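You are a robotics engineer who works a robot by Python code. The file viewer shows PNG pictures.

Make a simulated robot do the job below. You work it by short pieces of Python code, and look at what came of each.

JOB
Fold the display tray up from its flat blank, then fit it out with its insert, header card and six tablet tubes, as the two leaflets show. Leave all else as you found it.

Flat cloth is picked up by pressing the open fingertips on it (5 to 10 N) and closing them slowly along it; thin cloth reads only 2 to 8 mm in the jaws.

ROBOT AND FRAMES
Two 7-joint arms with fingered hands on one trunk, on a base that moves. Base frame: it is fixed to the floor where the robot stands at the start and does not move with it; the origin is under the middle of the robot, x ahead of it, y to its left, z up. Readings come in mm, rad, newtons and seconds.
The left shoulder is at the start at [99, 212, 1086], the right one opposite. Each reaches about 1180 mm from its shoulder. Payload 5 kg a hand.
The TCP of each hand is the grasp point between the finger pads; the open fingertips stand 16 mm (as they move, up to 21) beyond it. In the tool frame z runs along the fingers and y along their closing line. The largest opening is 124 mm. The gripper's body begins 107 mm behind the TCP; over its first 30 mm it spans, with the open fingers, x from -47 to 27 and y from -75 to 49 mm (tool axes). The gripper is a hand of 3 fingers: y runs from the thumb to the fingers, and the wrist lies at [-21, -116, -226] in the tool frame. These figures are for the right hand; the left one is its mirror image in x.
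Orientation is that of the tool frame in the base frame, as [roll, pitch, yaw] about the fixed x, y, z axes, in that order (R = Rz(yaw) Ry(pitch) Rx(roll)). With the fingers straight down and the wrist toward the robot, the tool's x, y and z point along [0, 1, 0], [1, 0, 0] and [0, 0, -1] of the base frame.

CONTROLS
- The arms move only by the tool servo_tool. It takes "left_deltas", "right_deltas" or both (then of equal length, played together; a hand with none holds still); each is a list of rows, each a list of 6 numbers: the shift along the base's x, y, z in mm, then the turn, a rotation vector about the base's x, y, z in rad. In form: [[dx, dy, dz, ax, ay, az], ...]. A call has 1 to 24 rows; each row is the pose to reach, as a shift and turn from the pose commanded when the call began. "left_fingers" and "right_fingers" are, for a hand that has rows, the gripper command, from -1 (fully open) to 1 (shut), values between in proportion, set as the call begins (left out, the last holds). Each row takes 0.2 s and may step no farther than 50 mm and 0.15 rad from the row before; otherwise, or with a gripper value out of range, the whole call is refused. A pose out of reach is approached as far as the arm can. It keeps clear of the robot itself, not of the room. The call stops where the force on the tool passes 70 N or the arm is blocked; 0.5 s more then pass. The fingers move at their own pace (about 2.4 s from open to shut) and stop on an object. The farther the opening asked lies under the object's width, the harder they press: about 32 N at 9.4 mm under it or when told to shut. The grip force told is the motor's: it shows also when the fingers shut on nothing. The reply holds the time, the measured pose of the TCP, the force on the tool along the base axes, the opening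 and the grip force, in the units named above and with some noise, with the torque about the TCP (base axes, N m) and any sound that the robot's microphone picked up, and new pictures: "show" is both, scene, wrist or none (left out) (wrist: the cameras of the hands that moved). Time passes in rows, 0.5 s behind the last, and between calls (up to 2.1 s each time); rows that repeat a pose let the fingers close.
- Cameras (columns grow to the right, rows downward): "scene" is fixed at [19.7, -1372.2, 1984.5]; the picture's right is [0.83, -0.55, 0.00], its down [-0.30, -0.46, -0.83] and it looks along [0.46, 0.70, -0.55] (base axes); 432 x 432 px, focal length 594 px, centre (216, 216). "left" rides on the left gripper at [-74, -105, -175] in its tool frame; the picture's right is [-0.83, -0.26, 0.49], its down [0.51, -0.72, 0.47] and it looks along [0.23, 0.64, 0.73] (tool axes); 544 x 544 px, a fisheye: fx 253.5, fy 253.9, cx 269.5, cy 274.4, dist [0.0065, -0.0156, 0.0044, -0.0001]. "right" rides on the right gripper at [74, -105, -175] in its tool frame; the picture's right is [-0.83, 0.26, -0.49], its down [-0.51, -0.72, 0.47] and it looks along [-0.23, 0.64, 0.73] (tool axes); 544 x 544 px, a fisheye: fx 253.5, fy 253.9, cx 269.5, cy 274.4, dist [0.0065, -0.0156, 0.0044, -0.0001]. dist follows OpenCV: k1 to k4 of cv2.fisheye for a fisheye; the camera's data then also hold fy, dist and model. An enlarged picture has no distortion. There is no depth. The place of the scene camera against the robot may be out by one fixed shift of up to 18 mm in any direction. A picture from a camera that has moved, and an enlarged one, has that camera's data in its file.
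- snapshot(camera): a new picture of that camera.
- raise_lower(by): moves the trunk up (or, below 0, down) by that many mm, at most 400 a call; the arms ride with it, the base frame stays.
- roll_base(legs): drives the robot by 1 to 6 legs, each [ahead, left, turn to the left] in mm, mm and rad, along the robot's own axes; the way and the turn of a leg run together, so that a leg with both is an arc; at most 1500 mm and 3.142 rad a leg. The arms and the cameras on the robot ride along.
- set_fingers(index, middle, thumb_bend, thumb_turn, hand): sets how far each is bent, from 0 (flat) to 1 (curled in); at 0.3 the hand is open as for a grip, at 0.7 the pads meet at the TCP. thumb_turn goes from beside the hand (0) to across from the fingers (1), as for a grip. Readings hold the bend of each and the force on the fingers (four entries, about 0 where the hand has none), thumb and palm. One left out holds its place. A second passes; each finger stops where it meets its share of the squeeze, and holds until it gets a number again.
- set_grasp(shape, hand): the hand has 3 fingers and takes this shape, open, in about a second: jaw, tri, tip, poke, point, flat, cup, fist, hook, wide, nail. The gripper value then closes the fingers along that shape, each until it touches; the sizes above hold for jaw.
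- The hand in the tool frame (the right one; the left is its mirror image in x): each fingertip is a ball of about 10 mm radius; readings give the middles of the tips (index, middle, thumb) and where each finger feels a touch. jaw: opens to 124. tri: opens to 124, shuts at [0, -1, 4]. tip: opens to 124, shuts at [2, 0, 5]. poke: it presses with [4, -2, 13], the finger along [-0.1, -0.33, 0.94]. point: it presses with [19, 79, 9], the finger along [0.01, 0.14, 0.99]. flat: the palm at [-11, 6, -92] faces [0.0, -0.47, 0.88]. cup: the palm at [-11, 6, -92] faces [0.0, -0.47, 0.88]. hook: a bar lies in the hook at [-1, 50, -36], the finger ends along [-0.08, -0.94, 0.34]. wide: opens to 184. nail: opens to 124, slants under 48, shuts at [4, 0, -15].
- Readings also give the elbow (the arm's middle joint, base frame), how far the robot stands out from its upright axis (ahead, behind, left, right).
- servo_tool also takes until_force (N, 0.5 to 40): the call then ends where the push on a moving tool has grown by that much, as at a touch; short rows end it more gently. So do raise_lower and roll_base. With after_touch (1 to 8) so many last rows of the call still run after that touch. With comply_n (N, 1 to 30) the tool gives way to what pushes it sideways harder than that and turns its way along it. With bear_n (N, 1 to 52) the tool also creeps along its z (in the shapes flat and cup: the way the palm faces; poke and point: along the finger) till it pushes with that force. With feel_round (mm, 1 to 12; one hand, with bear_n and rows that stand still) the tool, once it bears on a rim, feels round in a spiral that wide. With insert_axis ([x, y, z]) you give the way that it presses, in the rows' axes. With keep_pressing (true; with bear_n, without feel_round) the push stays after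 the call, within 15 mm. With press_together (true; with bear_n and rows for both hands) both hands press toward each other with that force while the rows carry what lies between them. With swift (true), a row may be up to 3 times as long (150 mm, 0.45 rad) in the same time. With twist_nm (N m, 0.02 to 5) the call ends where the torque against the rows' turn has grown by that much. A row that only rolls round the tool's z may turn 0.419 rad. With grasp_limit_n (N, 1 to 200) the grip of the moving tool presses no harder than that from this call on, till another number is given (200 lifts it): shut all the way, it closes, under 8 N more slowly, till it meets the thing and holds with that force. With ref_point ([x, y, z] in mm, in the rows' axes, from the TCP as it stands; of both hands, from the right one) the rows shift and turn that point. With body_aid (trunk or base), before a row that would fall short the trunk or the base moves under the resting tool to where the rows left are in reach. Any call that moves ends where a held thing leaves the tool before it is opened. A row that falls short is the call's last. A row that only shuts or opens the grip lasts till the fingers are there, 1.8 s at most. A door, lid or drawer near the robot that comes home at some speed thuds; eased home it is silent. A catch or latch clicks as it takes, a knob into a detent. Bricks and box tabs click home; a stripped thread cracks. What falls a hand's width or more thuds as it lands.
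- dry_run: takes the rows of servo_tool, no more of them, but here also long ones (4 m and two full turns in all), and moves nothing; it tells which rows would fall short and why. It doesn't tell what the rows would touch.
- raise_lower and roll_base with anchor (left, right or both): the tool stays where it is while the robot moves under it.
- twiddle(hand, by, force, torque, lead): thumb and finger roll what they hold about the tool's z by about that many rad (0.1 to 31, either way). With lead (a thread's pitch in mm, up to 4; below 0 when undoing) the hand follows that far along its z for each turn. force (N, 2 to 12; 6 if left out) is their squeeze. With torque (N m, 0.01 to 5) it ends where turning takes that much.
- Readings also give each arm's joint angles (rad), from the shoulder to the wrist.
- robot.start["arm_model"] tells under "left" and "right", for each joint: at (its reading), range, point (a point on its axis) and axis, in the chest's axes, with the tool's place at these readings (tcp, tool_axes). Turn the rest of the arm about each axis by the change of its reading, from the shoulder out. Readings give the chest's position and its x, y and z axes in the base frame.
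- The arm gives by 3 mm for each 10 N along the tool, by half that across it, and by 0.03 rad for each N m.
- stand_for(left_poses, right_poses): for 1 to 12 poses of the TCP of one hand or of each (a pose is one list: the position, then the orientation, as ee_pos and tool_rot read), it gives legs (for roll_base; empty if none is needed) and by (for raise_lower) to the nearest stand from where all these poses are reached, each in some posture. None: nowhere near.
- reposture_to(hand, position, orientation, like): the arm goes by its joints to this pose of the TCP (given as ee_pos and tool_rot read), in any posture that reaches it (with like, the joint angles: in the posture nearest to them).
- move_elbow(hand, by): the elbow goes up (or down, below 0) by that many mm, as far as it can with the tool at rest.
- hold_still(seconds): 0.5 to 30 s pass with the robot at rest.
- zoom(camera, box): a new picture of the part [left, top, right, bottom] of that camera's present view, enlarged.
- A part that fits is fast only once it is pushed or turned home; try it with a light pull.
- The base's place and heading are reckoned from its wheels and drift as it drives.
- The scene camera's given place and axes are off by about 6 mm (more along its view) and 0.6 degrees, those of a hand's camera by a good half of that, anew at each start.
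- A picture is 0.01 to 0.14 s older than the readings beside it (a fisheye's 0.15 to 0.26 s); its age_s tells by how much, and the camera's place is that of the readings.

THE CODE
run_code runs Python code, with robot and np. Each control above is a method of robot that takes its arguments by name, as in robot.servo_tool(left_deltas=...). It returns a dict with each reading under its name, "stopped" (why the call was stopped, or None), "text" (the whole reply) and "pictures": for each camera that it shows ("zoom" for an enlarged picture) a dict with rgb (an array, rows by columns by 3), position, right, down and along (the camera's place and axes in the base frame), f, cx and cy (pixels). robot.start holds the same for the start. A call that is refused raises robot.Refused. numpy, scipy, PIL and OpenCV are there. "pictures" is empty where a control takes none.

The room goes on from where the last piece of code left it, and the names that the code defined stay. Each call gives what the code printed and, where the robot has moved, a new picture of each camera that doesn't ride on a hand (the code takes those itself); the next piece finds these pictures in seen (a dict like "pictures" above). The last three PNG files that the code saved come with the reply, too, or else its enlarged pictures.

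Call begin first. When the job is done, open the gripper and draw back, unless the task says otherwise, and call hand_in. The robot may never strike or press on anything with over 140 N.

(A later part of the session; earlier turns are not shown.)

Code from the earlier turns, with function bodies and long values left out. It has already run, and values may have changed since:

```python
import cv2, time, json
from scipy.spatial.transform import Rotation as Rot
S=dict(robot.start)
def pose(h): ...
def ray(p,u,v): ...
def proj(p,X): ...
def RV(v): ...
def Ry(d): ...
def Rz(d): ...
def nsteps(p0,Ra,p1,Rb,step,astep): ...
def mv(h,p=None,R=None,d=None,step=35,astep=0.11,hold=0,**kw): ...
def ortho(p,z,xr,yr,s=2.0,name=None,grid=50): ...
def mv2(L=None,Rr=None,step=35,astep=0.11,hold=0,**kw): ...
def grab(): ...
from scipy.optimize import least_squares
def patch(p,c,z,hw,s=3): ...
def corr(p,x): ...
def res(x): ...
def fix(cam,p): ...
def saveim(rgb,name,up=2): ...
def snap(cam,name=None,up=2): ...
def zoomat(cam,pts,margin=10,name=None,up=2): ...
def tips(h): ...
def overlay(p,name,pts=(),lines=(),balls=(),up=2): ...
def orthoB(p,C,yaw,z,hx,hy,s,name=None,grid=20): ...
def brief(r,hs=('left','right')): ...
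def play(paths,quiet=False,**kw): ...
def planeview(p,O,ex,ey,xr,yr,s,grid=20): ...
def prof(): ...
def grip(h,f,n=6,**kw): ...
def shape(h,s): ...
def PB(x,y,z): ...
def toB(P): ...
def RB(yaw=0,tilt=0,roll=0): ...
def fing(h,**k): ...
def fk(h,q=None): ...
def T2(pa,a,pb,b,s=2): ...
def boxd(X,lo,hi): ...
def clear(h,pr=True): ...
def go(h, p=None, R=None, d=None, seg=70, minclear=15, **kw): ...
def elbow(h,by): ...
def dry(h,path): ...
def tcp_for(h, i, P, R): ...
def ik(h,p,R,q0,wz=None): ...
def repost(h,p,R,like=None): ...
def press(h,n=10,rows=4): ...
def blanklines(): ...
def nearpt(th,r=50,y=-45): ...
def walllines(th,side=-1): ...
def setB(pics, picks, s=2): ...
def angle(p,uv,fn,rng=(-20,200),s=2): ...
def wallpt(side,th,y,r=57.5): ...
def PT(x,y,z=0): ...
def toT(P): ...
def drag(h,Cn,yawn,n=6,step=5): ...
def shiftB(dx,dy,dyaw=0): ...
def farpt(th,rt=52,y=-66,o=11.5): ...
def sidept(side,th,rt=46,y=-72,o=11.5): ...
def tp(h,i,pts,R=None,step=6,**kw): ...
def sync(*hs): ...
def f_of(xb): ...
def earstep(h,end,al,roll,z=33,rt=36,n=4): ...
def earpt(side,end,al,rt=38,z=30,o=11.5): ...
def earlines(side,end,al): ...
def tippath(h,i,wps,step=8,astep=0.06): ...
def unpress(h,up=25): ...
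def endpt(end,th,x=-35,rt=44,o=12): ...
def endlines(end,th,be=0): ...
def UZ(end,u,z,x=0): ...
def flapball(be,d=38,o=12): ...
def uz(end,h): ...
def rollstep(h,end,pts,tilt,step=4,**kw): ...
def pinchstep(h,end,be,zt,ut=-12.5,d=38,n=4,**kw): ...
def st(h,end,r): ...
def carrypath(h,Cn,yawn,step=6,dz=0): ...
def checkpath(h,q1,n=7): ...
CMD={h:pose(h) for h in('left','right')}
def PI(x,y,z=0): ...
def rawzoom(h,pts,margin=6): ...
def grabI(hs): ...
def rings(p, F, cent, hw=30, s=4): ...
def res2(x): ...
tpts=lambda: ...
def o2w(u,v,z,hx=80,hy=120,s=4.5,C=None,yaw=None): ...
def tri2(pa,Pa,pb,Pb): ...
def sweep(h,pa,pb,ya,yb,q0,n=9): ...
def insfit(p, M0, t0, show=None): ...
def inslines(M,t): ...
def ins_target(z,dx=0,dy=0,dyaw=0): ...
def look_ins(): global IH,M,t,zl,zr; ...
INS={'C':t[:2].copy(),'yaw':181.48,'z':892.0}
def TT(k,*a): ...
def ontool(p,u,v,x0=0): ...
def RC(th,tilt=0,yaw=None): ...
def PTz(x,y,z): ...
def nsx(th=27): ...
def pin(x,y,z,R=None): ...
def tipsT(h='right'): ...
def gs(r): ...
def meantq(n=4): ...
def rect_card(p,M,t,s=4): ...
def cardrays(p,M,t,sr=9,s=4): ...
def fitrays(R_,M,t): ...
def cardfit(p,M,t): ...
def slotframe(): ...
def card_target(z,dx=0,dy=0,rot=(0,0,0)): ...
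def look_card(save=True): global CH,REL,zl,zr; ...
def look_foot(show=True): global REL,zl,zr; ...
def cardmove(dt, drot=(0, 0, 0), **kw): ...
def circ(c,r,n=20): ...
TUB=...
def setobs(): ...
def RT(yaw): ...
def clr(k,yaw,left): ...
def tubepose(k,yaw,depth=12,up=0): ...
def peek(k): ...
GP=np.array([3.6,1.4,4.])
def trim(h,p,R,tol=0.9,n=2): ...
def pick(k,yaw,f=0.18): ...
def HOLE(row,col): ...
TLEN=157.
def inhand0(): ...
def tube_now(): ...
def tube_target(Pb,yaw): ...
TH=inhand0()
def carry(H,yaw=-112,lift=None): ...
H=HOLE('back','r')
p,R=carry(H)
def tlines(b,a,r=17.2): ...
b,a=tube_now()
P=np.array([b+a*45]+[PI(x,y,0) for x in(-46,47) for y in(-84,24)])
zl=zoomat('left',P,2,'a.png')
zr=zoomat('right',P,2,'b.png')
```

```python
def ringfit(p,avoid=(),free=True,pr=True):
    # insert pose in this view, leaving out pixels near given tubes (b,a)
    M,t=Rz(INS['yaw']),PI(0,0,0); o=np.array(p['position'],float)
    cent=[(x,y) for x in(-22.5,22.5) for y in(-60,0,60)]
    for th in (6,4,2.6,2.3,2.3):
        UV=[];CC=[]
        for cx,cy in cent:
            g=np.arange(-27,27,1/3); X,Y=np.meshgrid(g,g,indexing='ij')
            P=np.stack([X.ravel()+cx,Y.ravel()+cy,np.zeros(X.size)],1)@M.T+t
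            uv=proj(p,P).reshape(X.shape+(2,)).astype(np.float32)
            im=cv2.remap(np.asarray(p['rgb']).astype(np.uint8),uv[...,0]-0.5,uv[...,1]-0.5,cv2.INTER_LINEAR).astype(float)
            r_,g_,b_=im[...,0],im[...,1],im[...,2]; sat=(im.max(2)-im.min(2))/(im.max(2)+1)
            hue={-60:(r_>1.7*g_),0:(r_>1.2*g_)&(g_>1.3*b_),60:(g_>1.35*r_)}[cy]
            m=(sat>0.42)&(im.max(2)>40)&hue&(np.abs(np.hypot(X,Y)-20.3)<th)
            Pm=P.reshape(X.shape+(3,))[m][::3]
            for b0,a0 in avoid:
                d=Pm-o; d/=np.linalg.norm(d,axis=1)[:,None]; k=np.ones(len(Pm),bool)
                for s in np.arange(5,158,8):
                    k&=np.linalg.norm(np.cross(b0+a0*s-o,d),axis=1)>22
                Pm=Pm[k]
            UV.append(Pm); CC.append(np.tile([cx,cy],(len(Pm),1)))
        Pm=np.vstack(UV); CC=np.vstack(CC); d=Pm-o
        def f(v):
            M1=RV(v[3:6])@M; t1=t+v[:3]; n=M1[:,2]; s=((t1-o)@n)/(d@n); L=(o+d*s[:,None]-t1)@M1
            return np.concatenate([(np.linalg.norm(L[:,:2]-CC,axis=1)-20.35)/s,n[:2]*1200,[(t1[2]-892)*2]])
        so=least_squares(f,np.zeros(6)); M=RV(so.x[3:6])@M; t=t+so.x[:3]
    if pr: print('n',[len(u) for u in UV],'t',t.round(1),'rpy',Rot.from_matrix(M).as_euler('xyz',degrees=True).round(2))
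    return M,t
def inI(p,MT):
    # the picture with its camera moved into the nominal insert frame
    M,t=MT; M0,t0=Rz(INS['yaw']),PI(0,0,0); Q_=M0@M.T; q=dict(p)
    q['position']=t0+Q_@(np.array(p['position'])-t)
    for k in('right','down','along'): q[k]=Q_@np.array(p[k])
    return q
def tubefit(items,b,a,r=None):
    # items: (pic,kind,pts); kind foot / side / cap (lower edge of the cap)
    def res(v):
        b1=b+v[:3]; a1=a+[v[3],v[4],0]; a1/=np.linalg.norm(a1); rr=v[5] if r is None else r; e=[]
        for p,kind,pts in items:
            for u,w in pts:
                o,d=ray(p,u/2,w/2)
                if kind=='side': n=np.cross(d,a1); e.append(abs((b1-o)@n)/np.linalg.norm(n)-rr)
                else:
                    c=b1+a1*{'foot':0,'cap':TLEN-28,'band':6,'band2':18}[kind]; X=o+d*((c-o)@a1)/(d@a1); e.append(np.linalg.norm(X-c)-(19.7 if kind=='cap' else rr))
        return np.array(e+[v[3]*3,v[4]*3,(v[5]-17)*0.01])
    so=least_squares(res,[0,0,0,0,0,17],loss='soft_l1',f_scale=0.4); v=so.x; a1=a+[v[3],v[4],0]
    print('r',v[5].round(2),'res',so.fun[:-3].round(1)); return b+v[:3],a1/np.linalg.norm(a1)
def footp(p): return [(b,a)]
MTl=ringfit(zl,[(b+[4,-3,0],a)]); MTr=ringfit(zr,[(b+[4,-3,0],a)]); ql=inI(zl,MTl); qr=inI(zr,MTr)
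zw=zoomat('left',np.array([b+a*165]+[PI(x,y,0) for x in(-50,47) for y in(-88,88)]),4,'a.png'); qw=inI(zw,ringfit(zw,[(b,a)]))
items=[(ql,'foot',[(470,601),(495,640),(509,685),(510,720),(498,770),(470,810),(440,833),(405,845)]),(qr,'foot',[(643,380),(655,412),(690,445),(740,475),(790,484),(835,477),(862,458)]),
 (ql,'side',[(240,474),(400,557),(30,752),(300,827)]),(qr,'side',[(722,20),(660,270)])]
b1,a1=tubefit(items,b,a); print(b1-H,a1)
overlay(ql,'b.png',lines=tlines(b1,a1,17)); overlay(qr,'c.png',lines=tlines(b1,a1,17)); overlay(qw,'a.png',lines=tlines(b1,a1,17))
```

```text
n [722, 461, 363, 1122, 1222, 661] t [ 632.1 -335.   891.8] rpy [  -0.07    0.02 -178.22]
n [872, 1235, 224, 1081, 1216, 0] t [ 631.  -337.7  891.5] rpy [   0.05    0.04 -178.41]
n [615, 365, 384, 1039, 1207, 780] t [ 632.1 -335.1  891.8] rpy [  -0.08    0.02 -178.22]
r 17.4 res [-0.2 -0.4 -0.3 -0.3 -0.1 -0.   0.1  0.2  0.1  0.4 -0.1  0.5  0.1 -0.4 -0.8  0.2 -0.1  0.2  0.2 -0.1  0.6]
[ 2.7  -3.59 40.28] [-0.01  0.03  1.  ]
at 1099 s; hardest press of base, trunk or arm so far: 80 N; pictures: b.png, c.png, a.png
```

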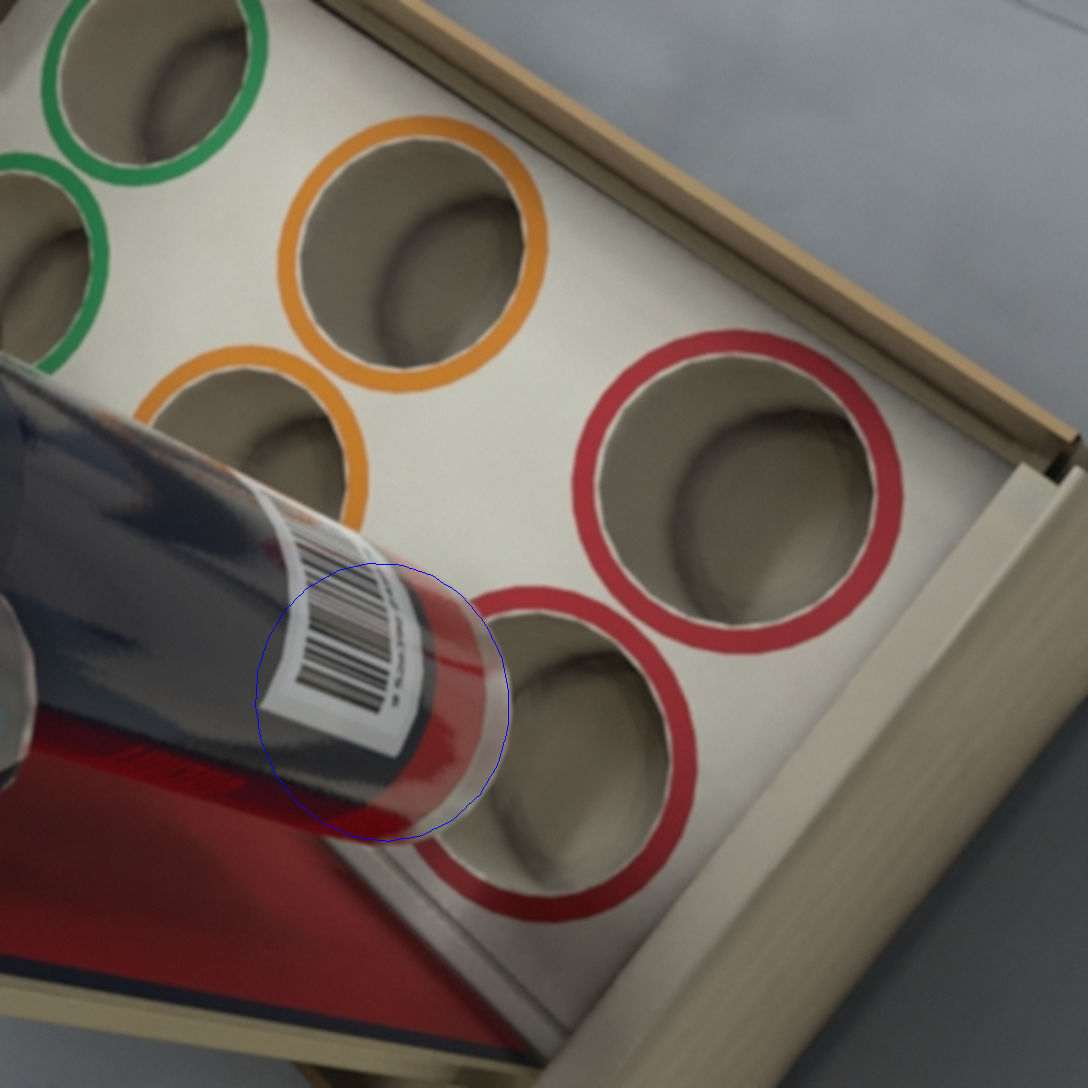

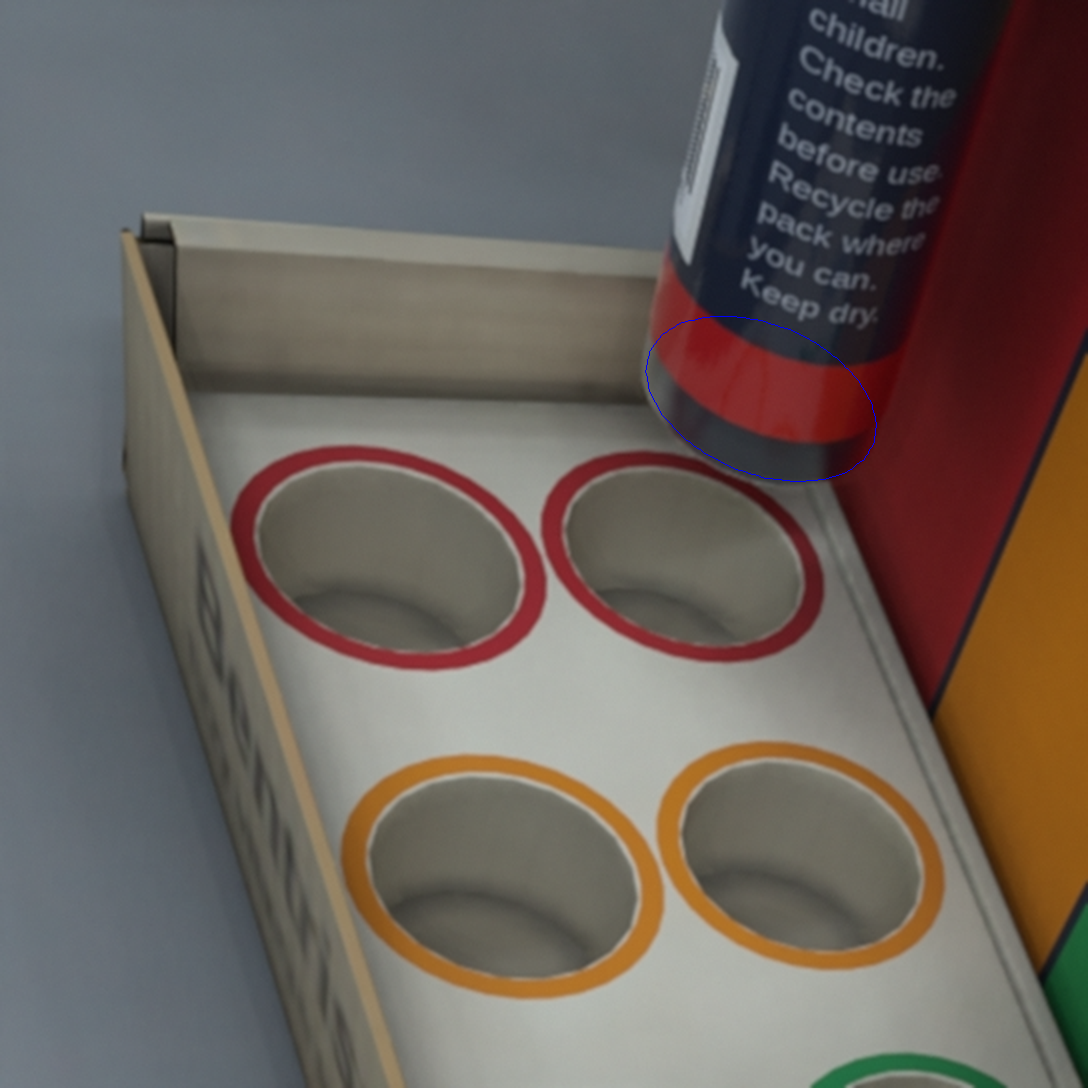

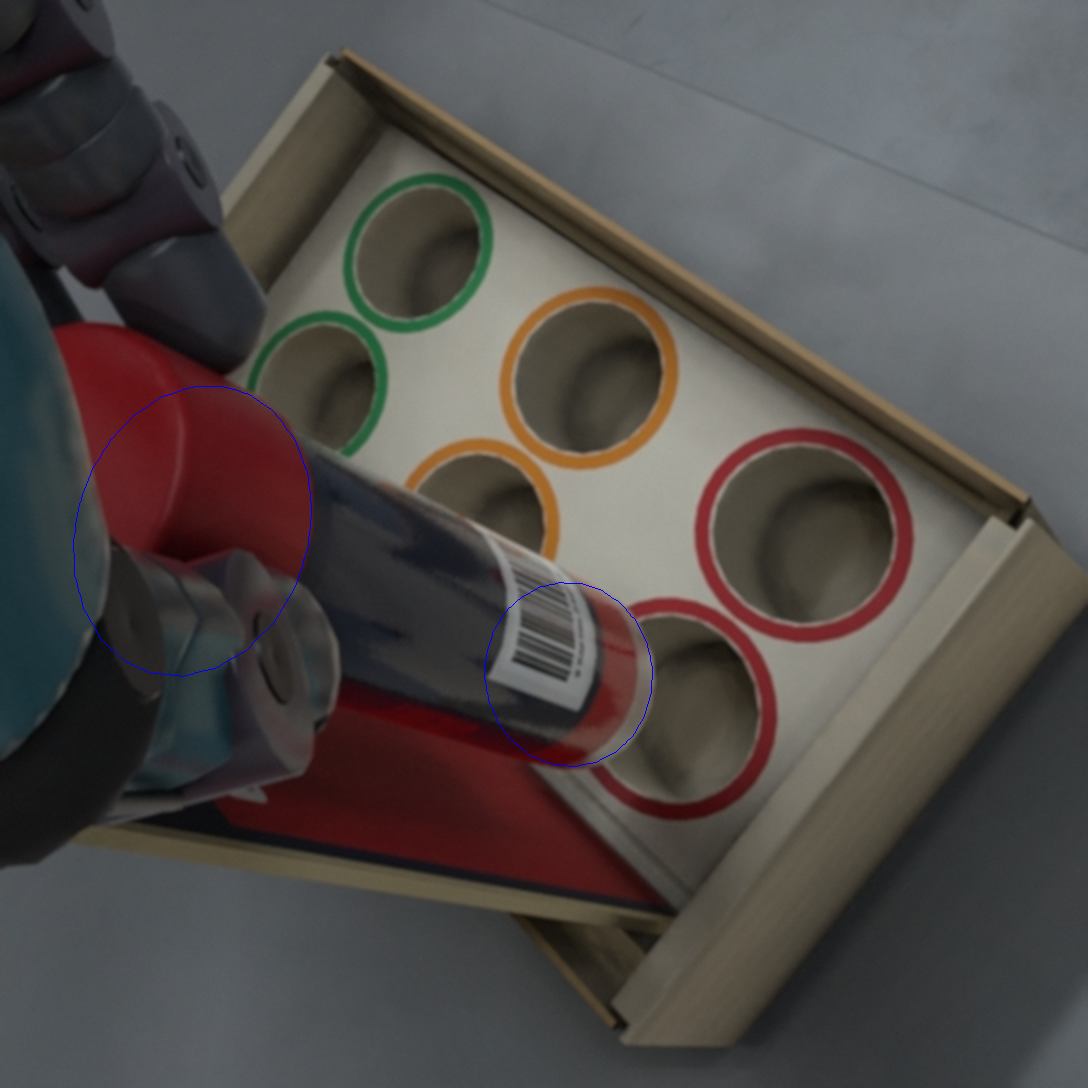

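```python
items.append((qw,'cap',[(290,420),(308,455),(314,495),(310,540),(298,570)]))
b1,a1=tubefit(items,b,a,r=17.4); print(b1-H,a1.round(3))
def setTH(b1,a1):
    global TH
    p,R=pose('left'); TH=(R.T@(b1-p),R.T@a1)
def tubemove(H,z,level=True,off=(0,0),**kw):
    # measured-pose based correction: foot to H+[off,z]
    p,R=pose('left'); b,a=p+R@TH[0],R@TH[1]
    ax=np.cross(a,[0,0,1.]) if level else np.zeros(3); Q_=RV(ax)
    pt=H+[off[0],off[1],z]-Q_@R@TH[0]; Rt=Q_@R
    r=mv('left',pt+(CMD['left'][0]-p)*kw.pop('ff',0.0),Rt,**kw); b,a=tube_now(); print('foot',(b-H).round(1),'lean',a[:2].round(3)); return r
def look_tube(H,z=25,names=('a.png','b.png')):
    global ql,qr,b,a
    b,a=tube_now(); j=round(toI(H)[1]/60)*60; ys=(j-24,j+84) if j<30 else (j-84,j+24)
    P=np.array([b+a*z]+[PI(x,y,0) for x in(-46,47) for y in ys])
    zl=zoomat('left',P,2); zr=zoomat('right',P,2); av=[(b,a)]+list(PLACED.values())
    ql=inI(zl,ringfit(zl,av)); qr=inI(zr,ringfit(zr,av))
    for q,n in zip((ql,qr),names): overlay(q,n,lines=tlines(b,a,17.4)[:24])
def toI(P): return (np.array(P)-PI(0,0,0))@Rz(INS['yaw'])
PLACED={}
setTH(b1,a1)
r=tubemove(H,14,step=6,hold=1); r=tubemove(H,4,step=3,hold=2,until_force=2)
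look_tube(H)
```

```text
r 17.0 res [-0.1 -0.3 -0.3 -0.3 -0.1 -0.1  0.1  0.1  0.2  0.4 -0.1  0.5  0.1 -0.4 -0.8 -0.1 -0.1  0.8  0.2 -0.3  0.6  0.1  0.2  0.1  0.1 -0.4]
[ 2.83 -3.54 40.28] [-0.02  0.03  1.  ]
L p [ 645.3 -272.4 1051.5] F [ 0.5  0.3 -2.1] w 29.0 ff [6.0, 6.5, 0.0, 0.0, 11.8, 0.0] err [-2.4  0.6  0.2] 0.3
  > left_touch: [[-5.6, 14.3, 5.5], [13.6, 17.3, 3.6], [2.1, -19.7, 3.7]]
foot [-2.5  0.1 14.2] lean [0. 0.]
L p [ 646.2 -273.  1043.8] F [-1.1  0.2 -0.7] w 29.0 ff [6.2, 6.4, 0.1, 0.0, 11.9, 0.1] err [-1.5 -0.   2.5] 0.2
  > left_mean force: [-0.2, -0.13, -1.12]
  > left_touch: [[-4.8, 13.9, 5.5], [13.7, 17.4, 3.8], [1.6, -19.1, 4.2]]
  > right_mean force: [0.19, -0.03, -0.06]
foot [-1.6 -0.5  6.5] lean [0. 0.]
n [426, 286, 218, 1124, 1222, 658] t [ 632.4 -334.4  893. ] rpy [  -0.1    -0.   -178.21]
n [445, 1245, 353, 1112, 1233, 272] t [ 630.9 -338.1  891.7] rpy [   0.08    0.02 -178.45]
at 1102 s; hardest press of base, trunk or arm so far: 80 N; pictures: scene, a.png, b.png
```

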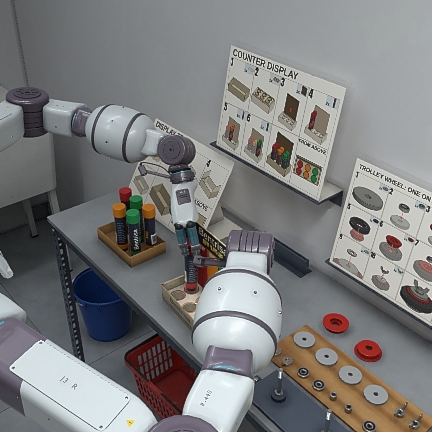

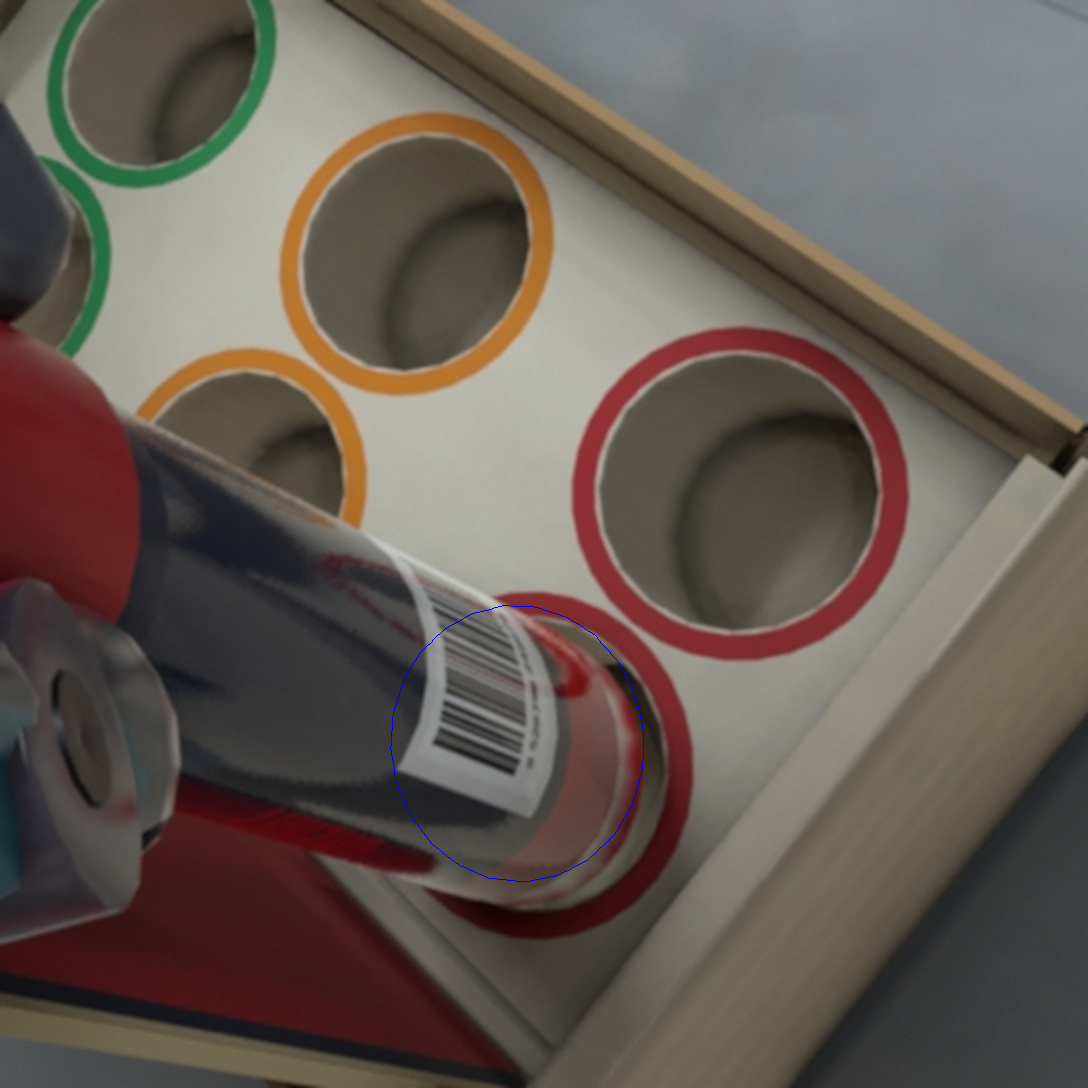

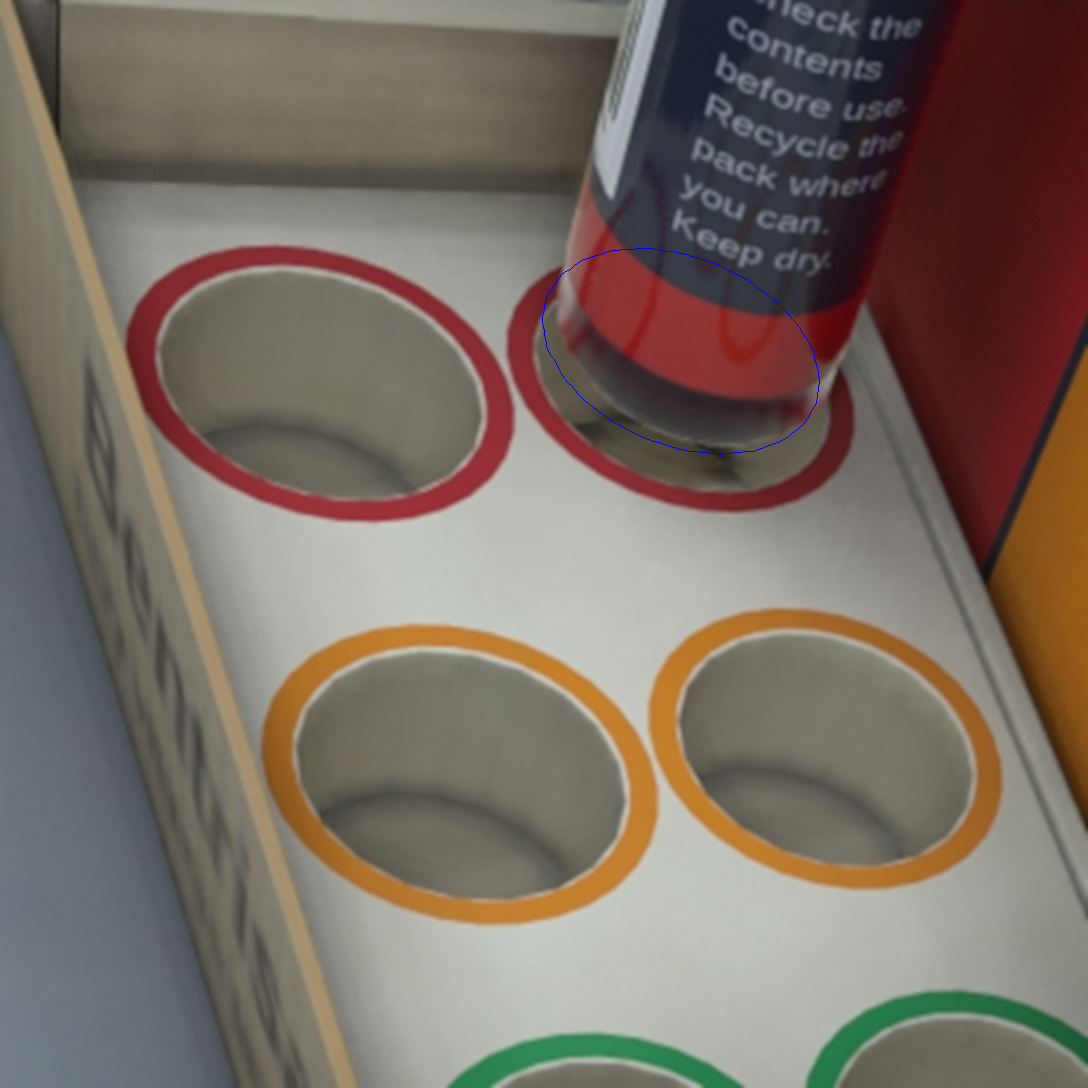

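```python
items=[(ql,'foot',[(590,655),(625,700),(641,750),(638,800),(615,850),(580,888),(535,908)]),(ql,'side',[(150,422),(370,535),(495,598),(430,888)]),
 (qr,'foot',[(557,315),(570,355),(605,398),(660,430),(730,448),(790,440),(825,408)]),(qr,'side',[(628,10),(582,190),(565,265),(852,335)]),(ql,'cap',[(128,440),(139,490),(138,550),(122,610)])]
b1,a1=tubefit(items,b,a); print(b1-H,a1.round(3))
setTH(b1,a1)
def feed(dxy,dz,uf=3,step=1.5):
    p0,R=CMD['left']; path=[(p0+[dxy[0],dxy[1],-0.5],R)]*2
    n=int(np.ceil(dz/step)); path+=[(p0+[dxy[0],dxy[1],-dz*(i+1)/n],R) for i in range(n)]
    r=play({'left':path},until_force=uf); b,a=tube_now(); print('foot',(b-H).round(1),'lean',a[:2].round(3),S['left_finger forces']); return r
e=H-b1
r=feed(e[:2]*0.9,(b1[2]-H[2])+7)
look_tube(H)
```

```text
r 17.71 res [-0.2 -0.2 -0.  -0.1 -0.3  0.   0.3 -0.1  0.   0.3  0.2 -0.  -0.2  0.1 -0.1  0.2  0.2 -0.3  0.   0.3  0.1 -0.3 -0.   0.   0.  -0. ]
[0.83 0.78 6.76] [-0.    0.01  1.  ]
L p [ 644.9 -271.2 1026.2] F [-0.1  0.1 -1.4] w 29.7 ff [7.5, 6.8, 0.0, 0.0, 11.5, 0.0] err [-2.   2.5 -1.4] 0.2
  > left_touch: [[-3.9, 14.1, 5.9], [13.2, 18.9, 3.9], [2.7, -20.0, 3.2]]
foot [ -0.5   2.6 -10.8] lean [-0.    0.01] [7.5, 6.8, 0.0, 0.0, 11.5, 0.0]
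n [46, 369, 0, 1124, 1223, 663] t [ 631.9 -333.9  891.4] rpy [  -0.16    0.   -178.27]
n [29, 1243, 375, 1063, 1231, 322] t [ 630.9 -338.   892. ] rpy [   0.05    0.07 -178.44]
at 1104 s; hardest press of base, trunk or arm so far: 80 N; pictures: scene, a.png, b.png
```

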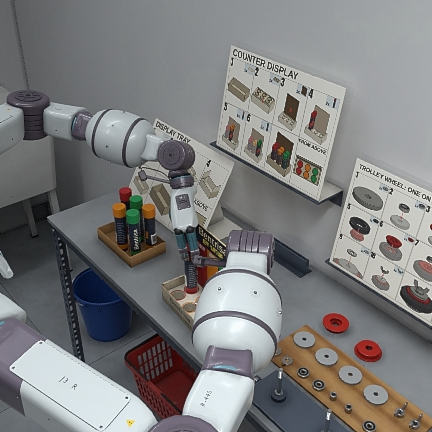

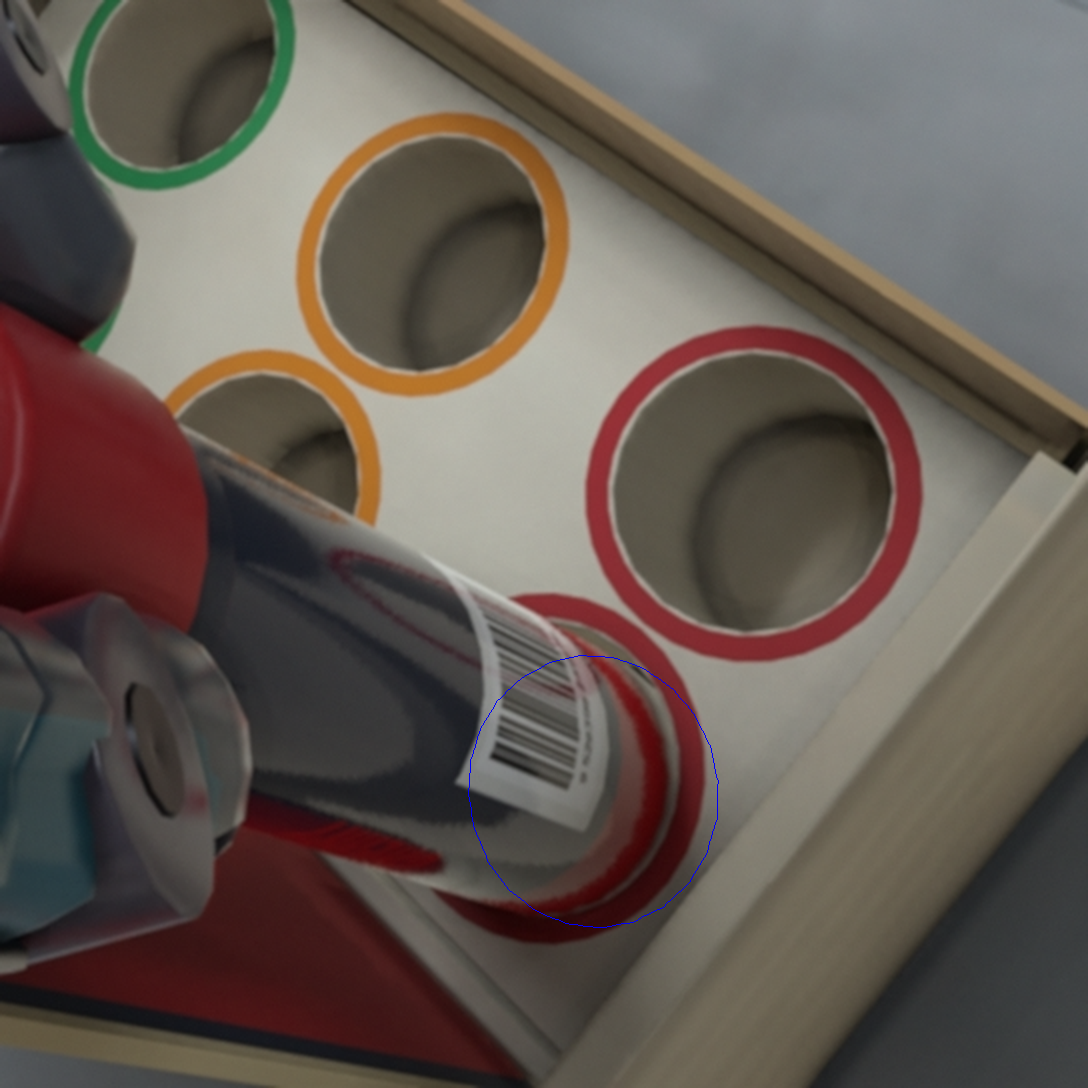

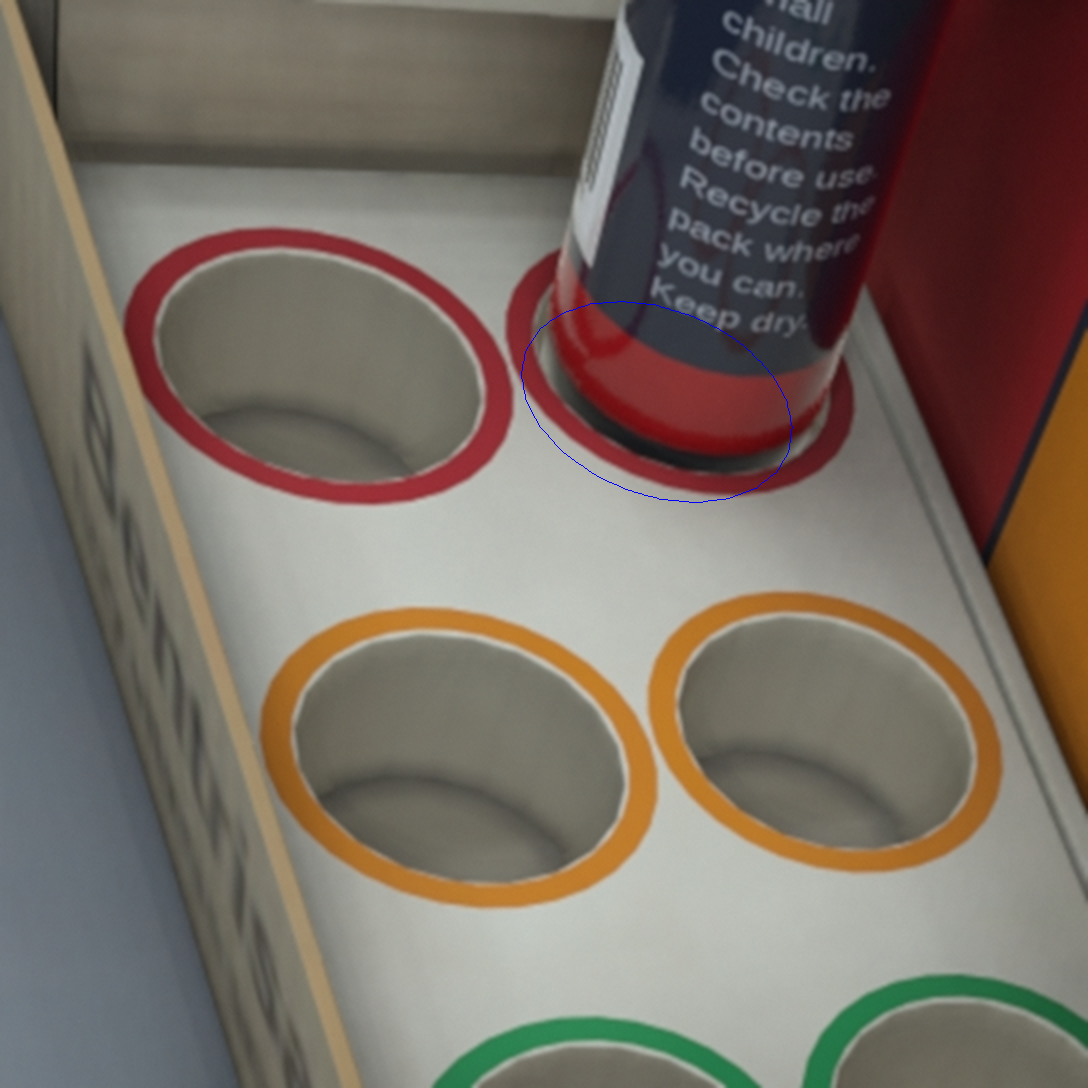

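```python
r=feed([0.3,-1.0],26,uf=4,step=2.5)
def release(f=0.22):
    sync('left'); r=grip('left',f,n=5,quiet=True); print(S['left_fingertips'],S['left_finger forces'])
    r=mv('left',d=[0,0,30],step=6,until_force=3,quiet=True); r=mv('left',d=[-25,0,60],step=20); 
b,a=tube_now(); print(b-H)
look_tube(H)
```

```text
L p [ 645.8 -272.9 1008.1] F [-1.  -0.5  1.1] w 30.5 ff [7.4, 7.2, 0.0, 0.1, 12.0, 0.1] err [-1.4  1.8  6.5] 0.2
STOPPED stopped in row 13 (left hand): the force on the tool changed by as much as was asked; the commanded pose now lies on the row's line, as far along as the tool got
  > left_touch: [[-4.2, 14.2, 5.4], [12.7, 16.9, 3.8], [1.5, -20.4, 2.8]]
  > stopped in row 13 (left hand): the force on the tool changed by as much as was asked; the commanded pose now lies on the row's line, as far along as the tool got
foot [  0.4   0.9 -28.9] lean [-0.    0.01] [7.4, 7.2, 0.0, 0.1, 12.0, 0.1]
[  0.43   0.88 -28.94]
n [120, 327, 0, 1056, 1218, 422] t [ 633.7 -333.8  892.1] rpy [  -0.15    0.   -178.34]
n [5, 1115, 394, 962, 1229, 383] t [ 632.1 -337.1  892.7] rpy [   0.      0.05 -178.55]
at 1107 s; hardest press of base, trunk or arm so far: 80 N; pictures: scene, a.png, b.png
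```

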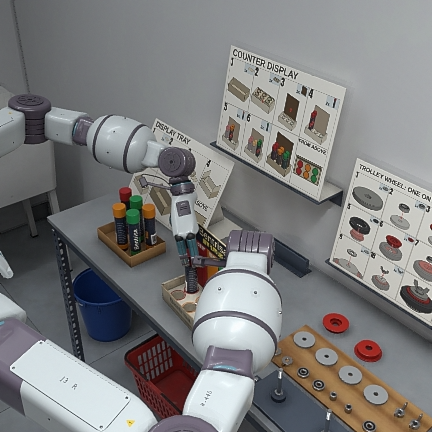

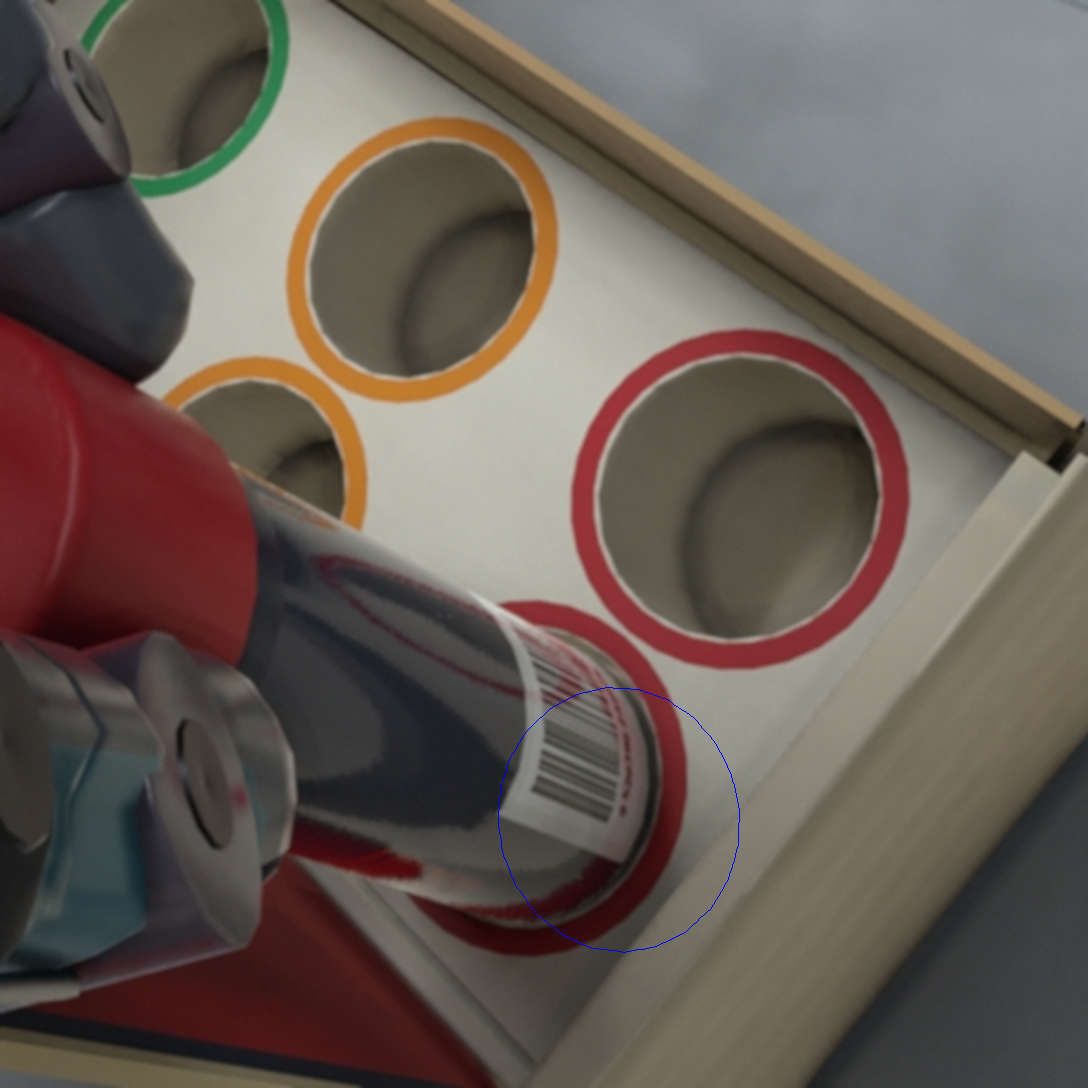

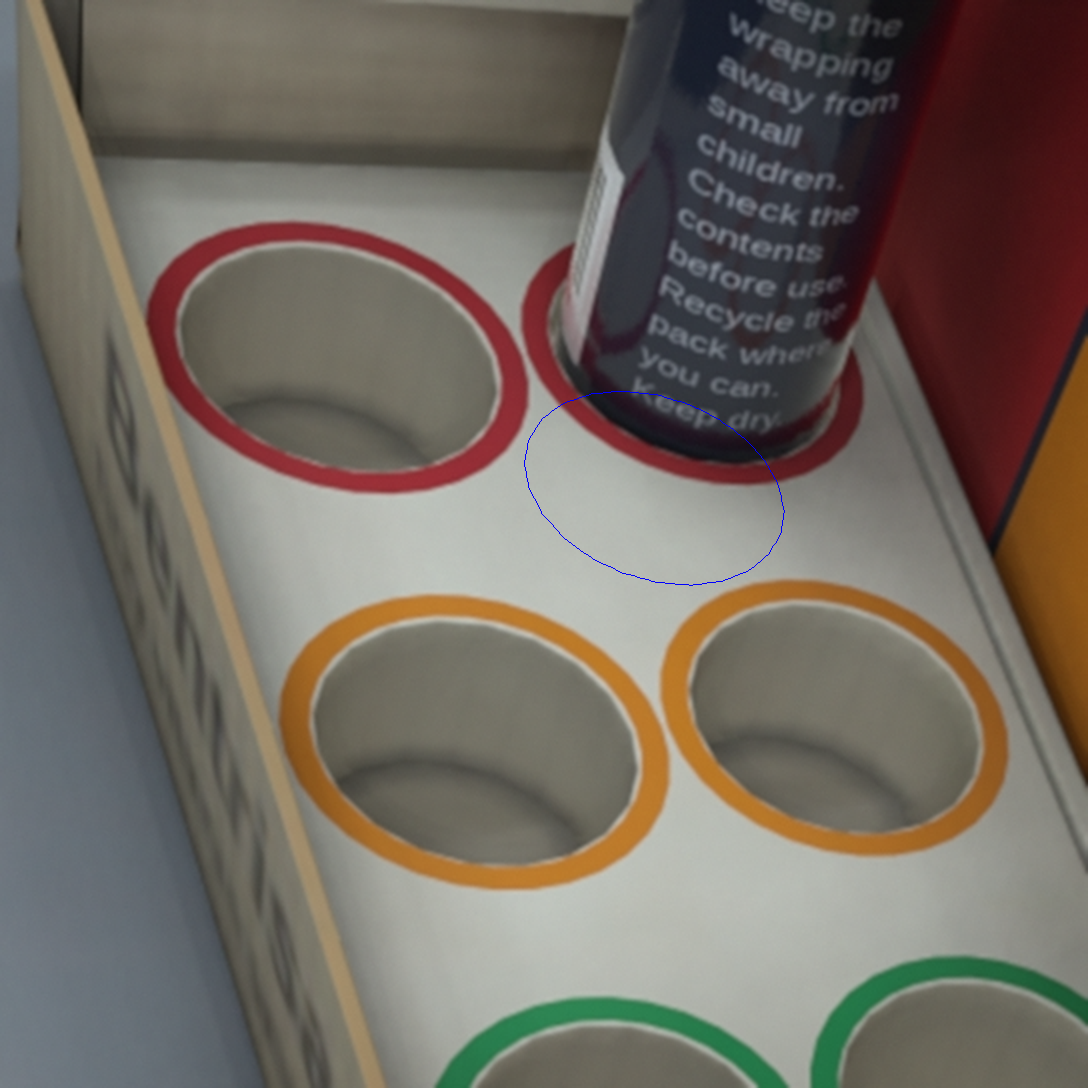

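```python
release(); PLACED['rb']=(H-[0,0,30],np.array([0,0,1.])); INS['C']=np.array([632.1,-337.2]); INS['yaw']=181.5
def fetch(k,yaw,f=0.18):
    go('left',[CMD['left'][0][0]-10,CMD['left'][0][1],1130],seg=70,f=f)
    go('left',*tubepose(k,yaw,up=85),seg=80,step=40)
    p,R=tubepose(k,yaw,up=28); mv('left',p,R,step=15,hold=1,quiet=True); peek(k)
fetch('rB',-25)
```

```text
[[-7.7, 33.4, 5.1], [16.3, 34.2, 4.5], [-0.3, -36.4, 1.7]] [0.1, 0.0, 0.0, 0.0, 0.2, 0.1]
L p [ 619.8 -273.2 1098.5] F [-0.5 -0.2 -0.2] w 49.5 ff [0.0, 0.0, 0.0, 0.0, 0.1, 0.1] err [-0.9 -0.4  0.4] 0.3
L p [ 611.1 -273.7 1131.6] F [ 0.2 -1.   0. ] w 51.7 ff [0.0, 0.0, 0.0, 0.0, 0.0, 0.0] err [ 0.4 -0.9  1.6] 0.3
left clear card 162 elbow [402.7, 202.4, 1350.1] q [ 1.89  0.78 -1.57  1.84  2.06 -1.13 -1.04]
L p [ 645.5  110.9 1097.1] F [0.  0.5 0.2] w 51.7 ff [0.0, 0.0, 0.0, 0.0, 0.0, 0.1] err [-0.1  0.3  0.6] 0.3
left clear tuberB 203 elbow [145.1, 359.2, 1341.1] q [ 1.94  1.42 -1.69  1.98  1.33 -0.92  0.17]
[[ 26.3 -26.   14.2]
 [ 36.3  -4.8  17.5]
 [-35.8  11.8  17.3]]
at 1121 s; hardest press of base, trunk or arm so far: 80 N; pictures: scene, a.png, b.png
```

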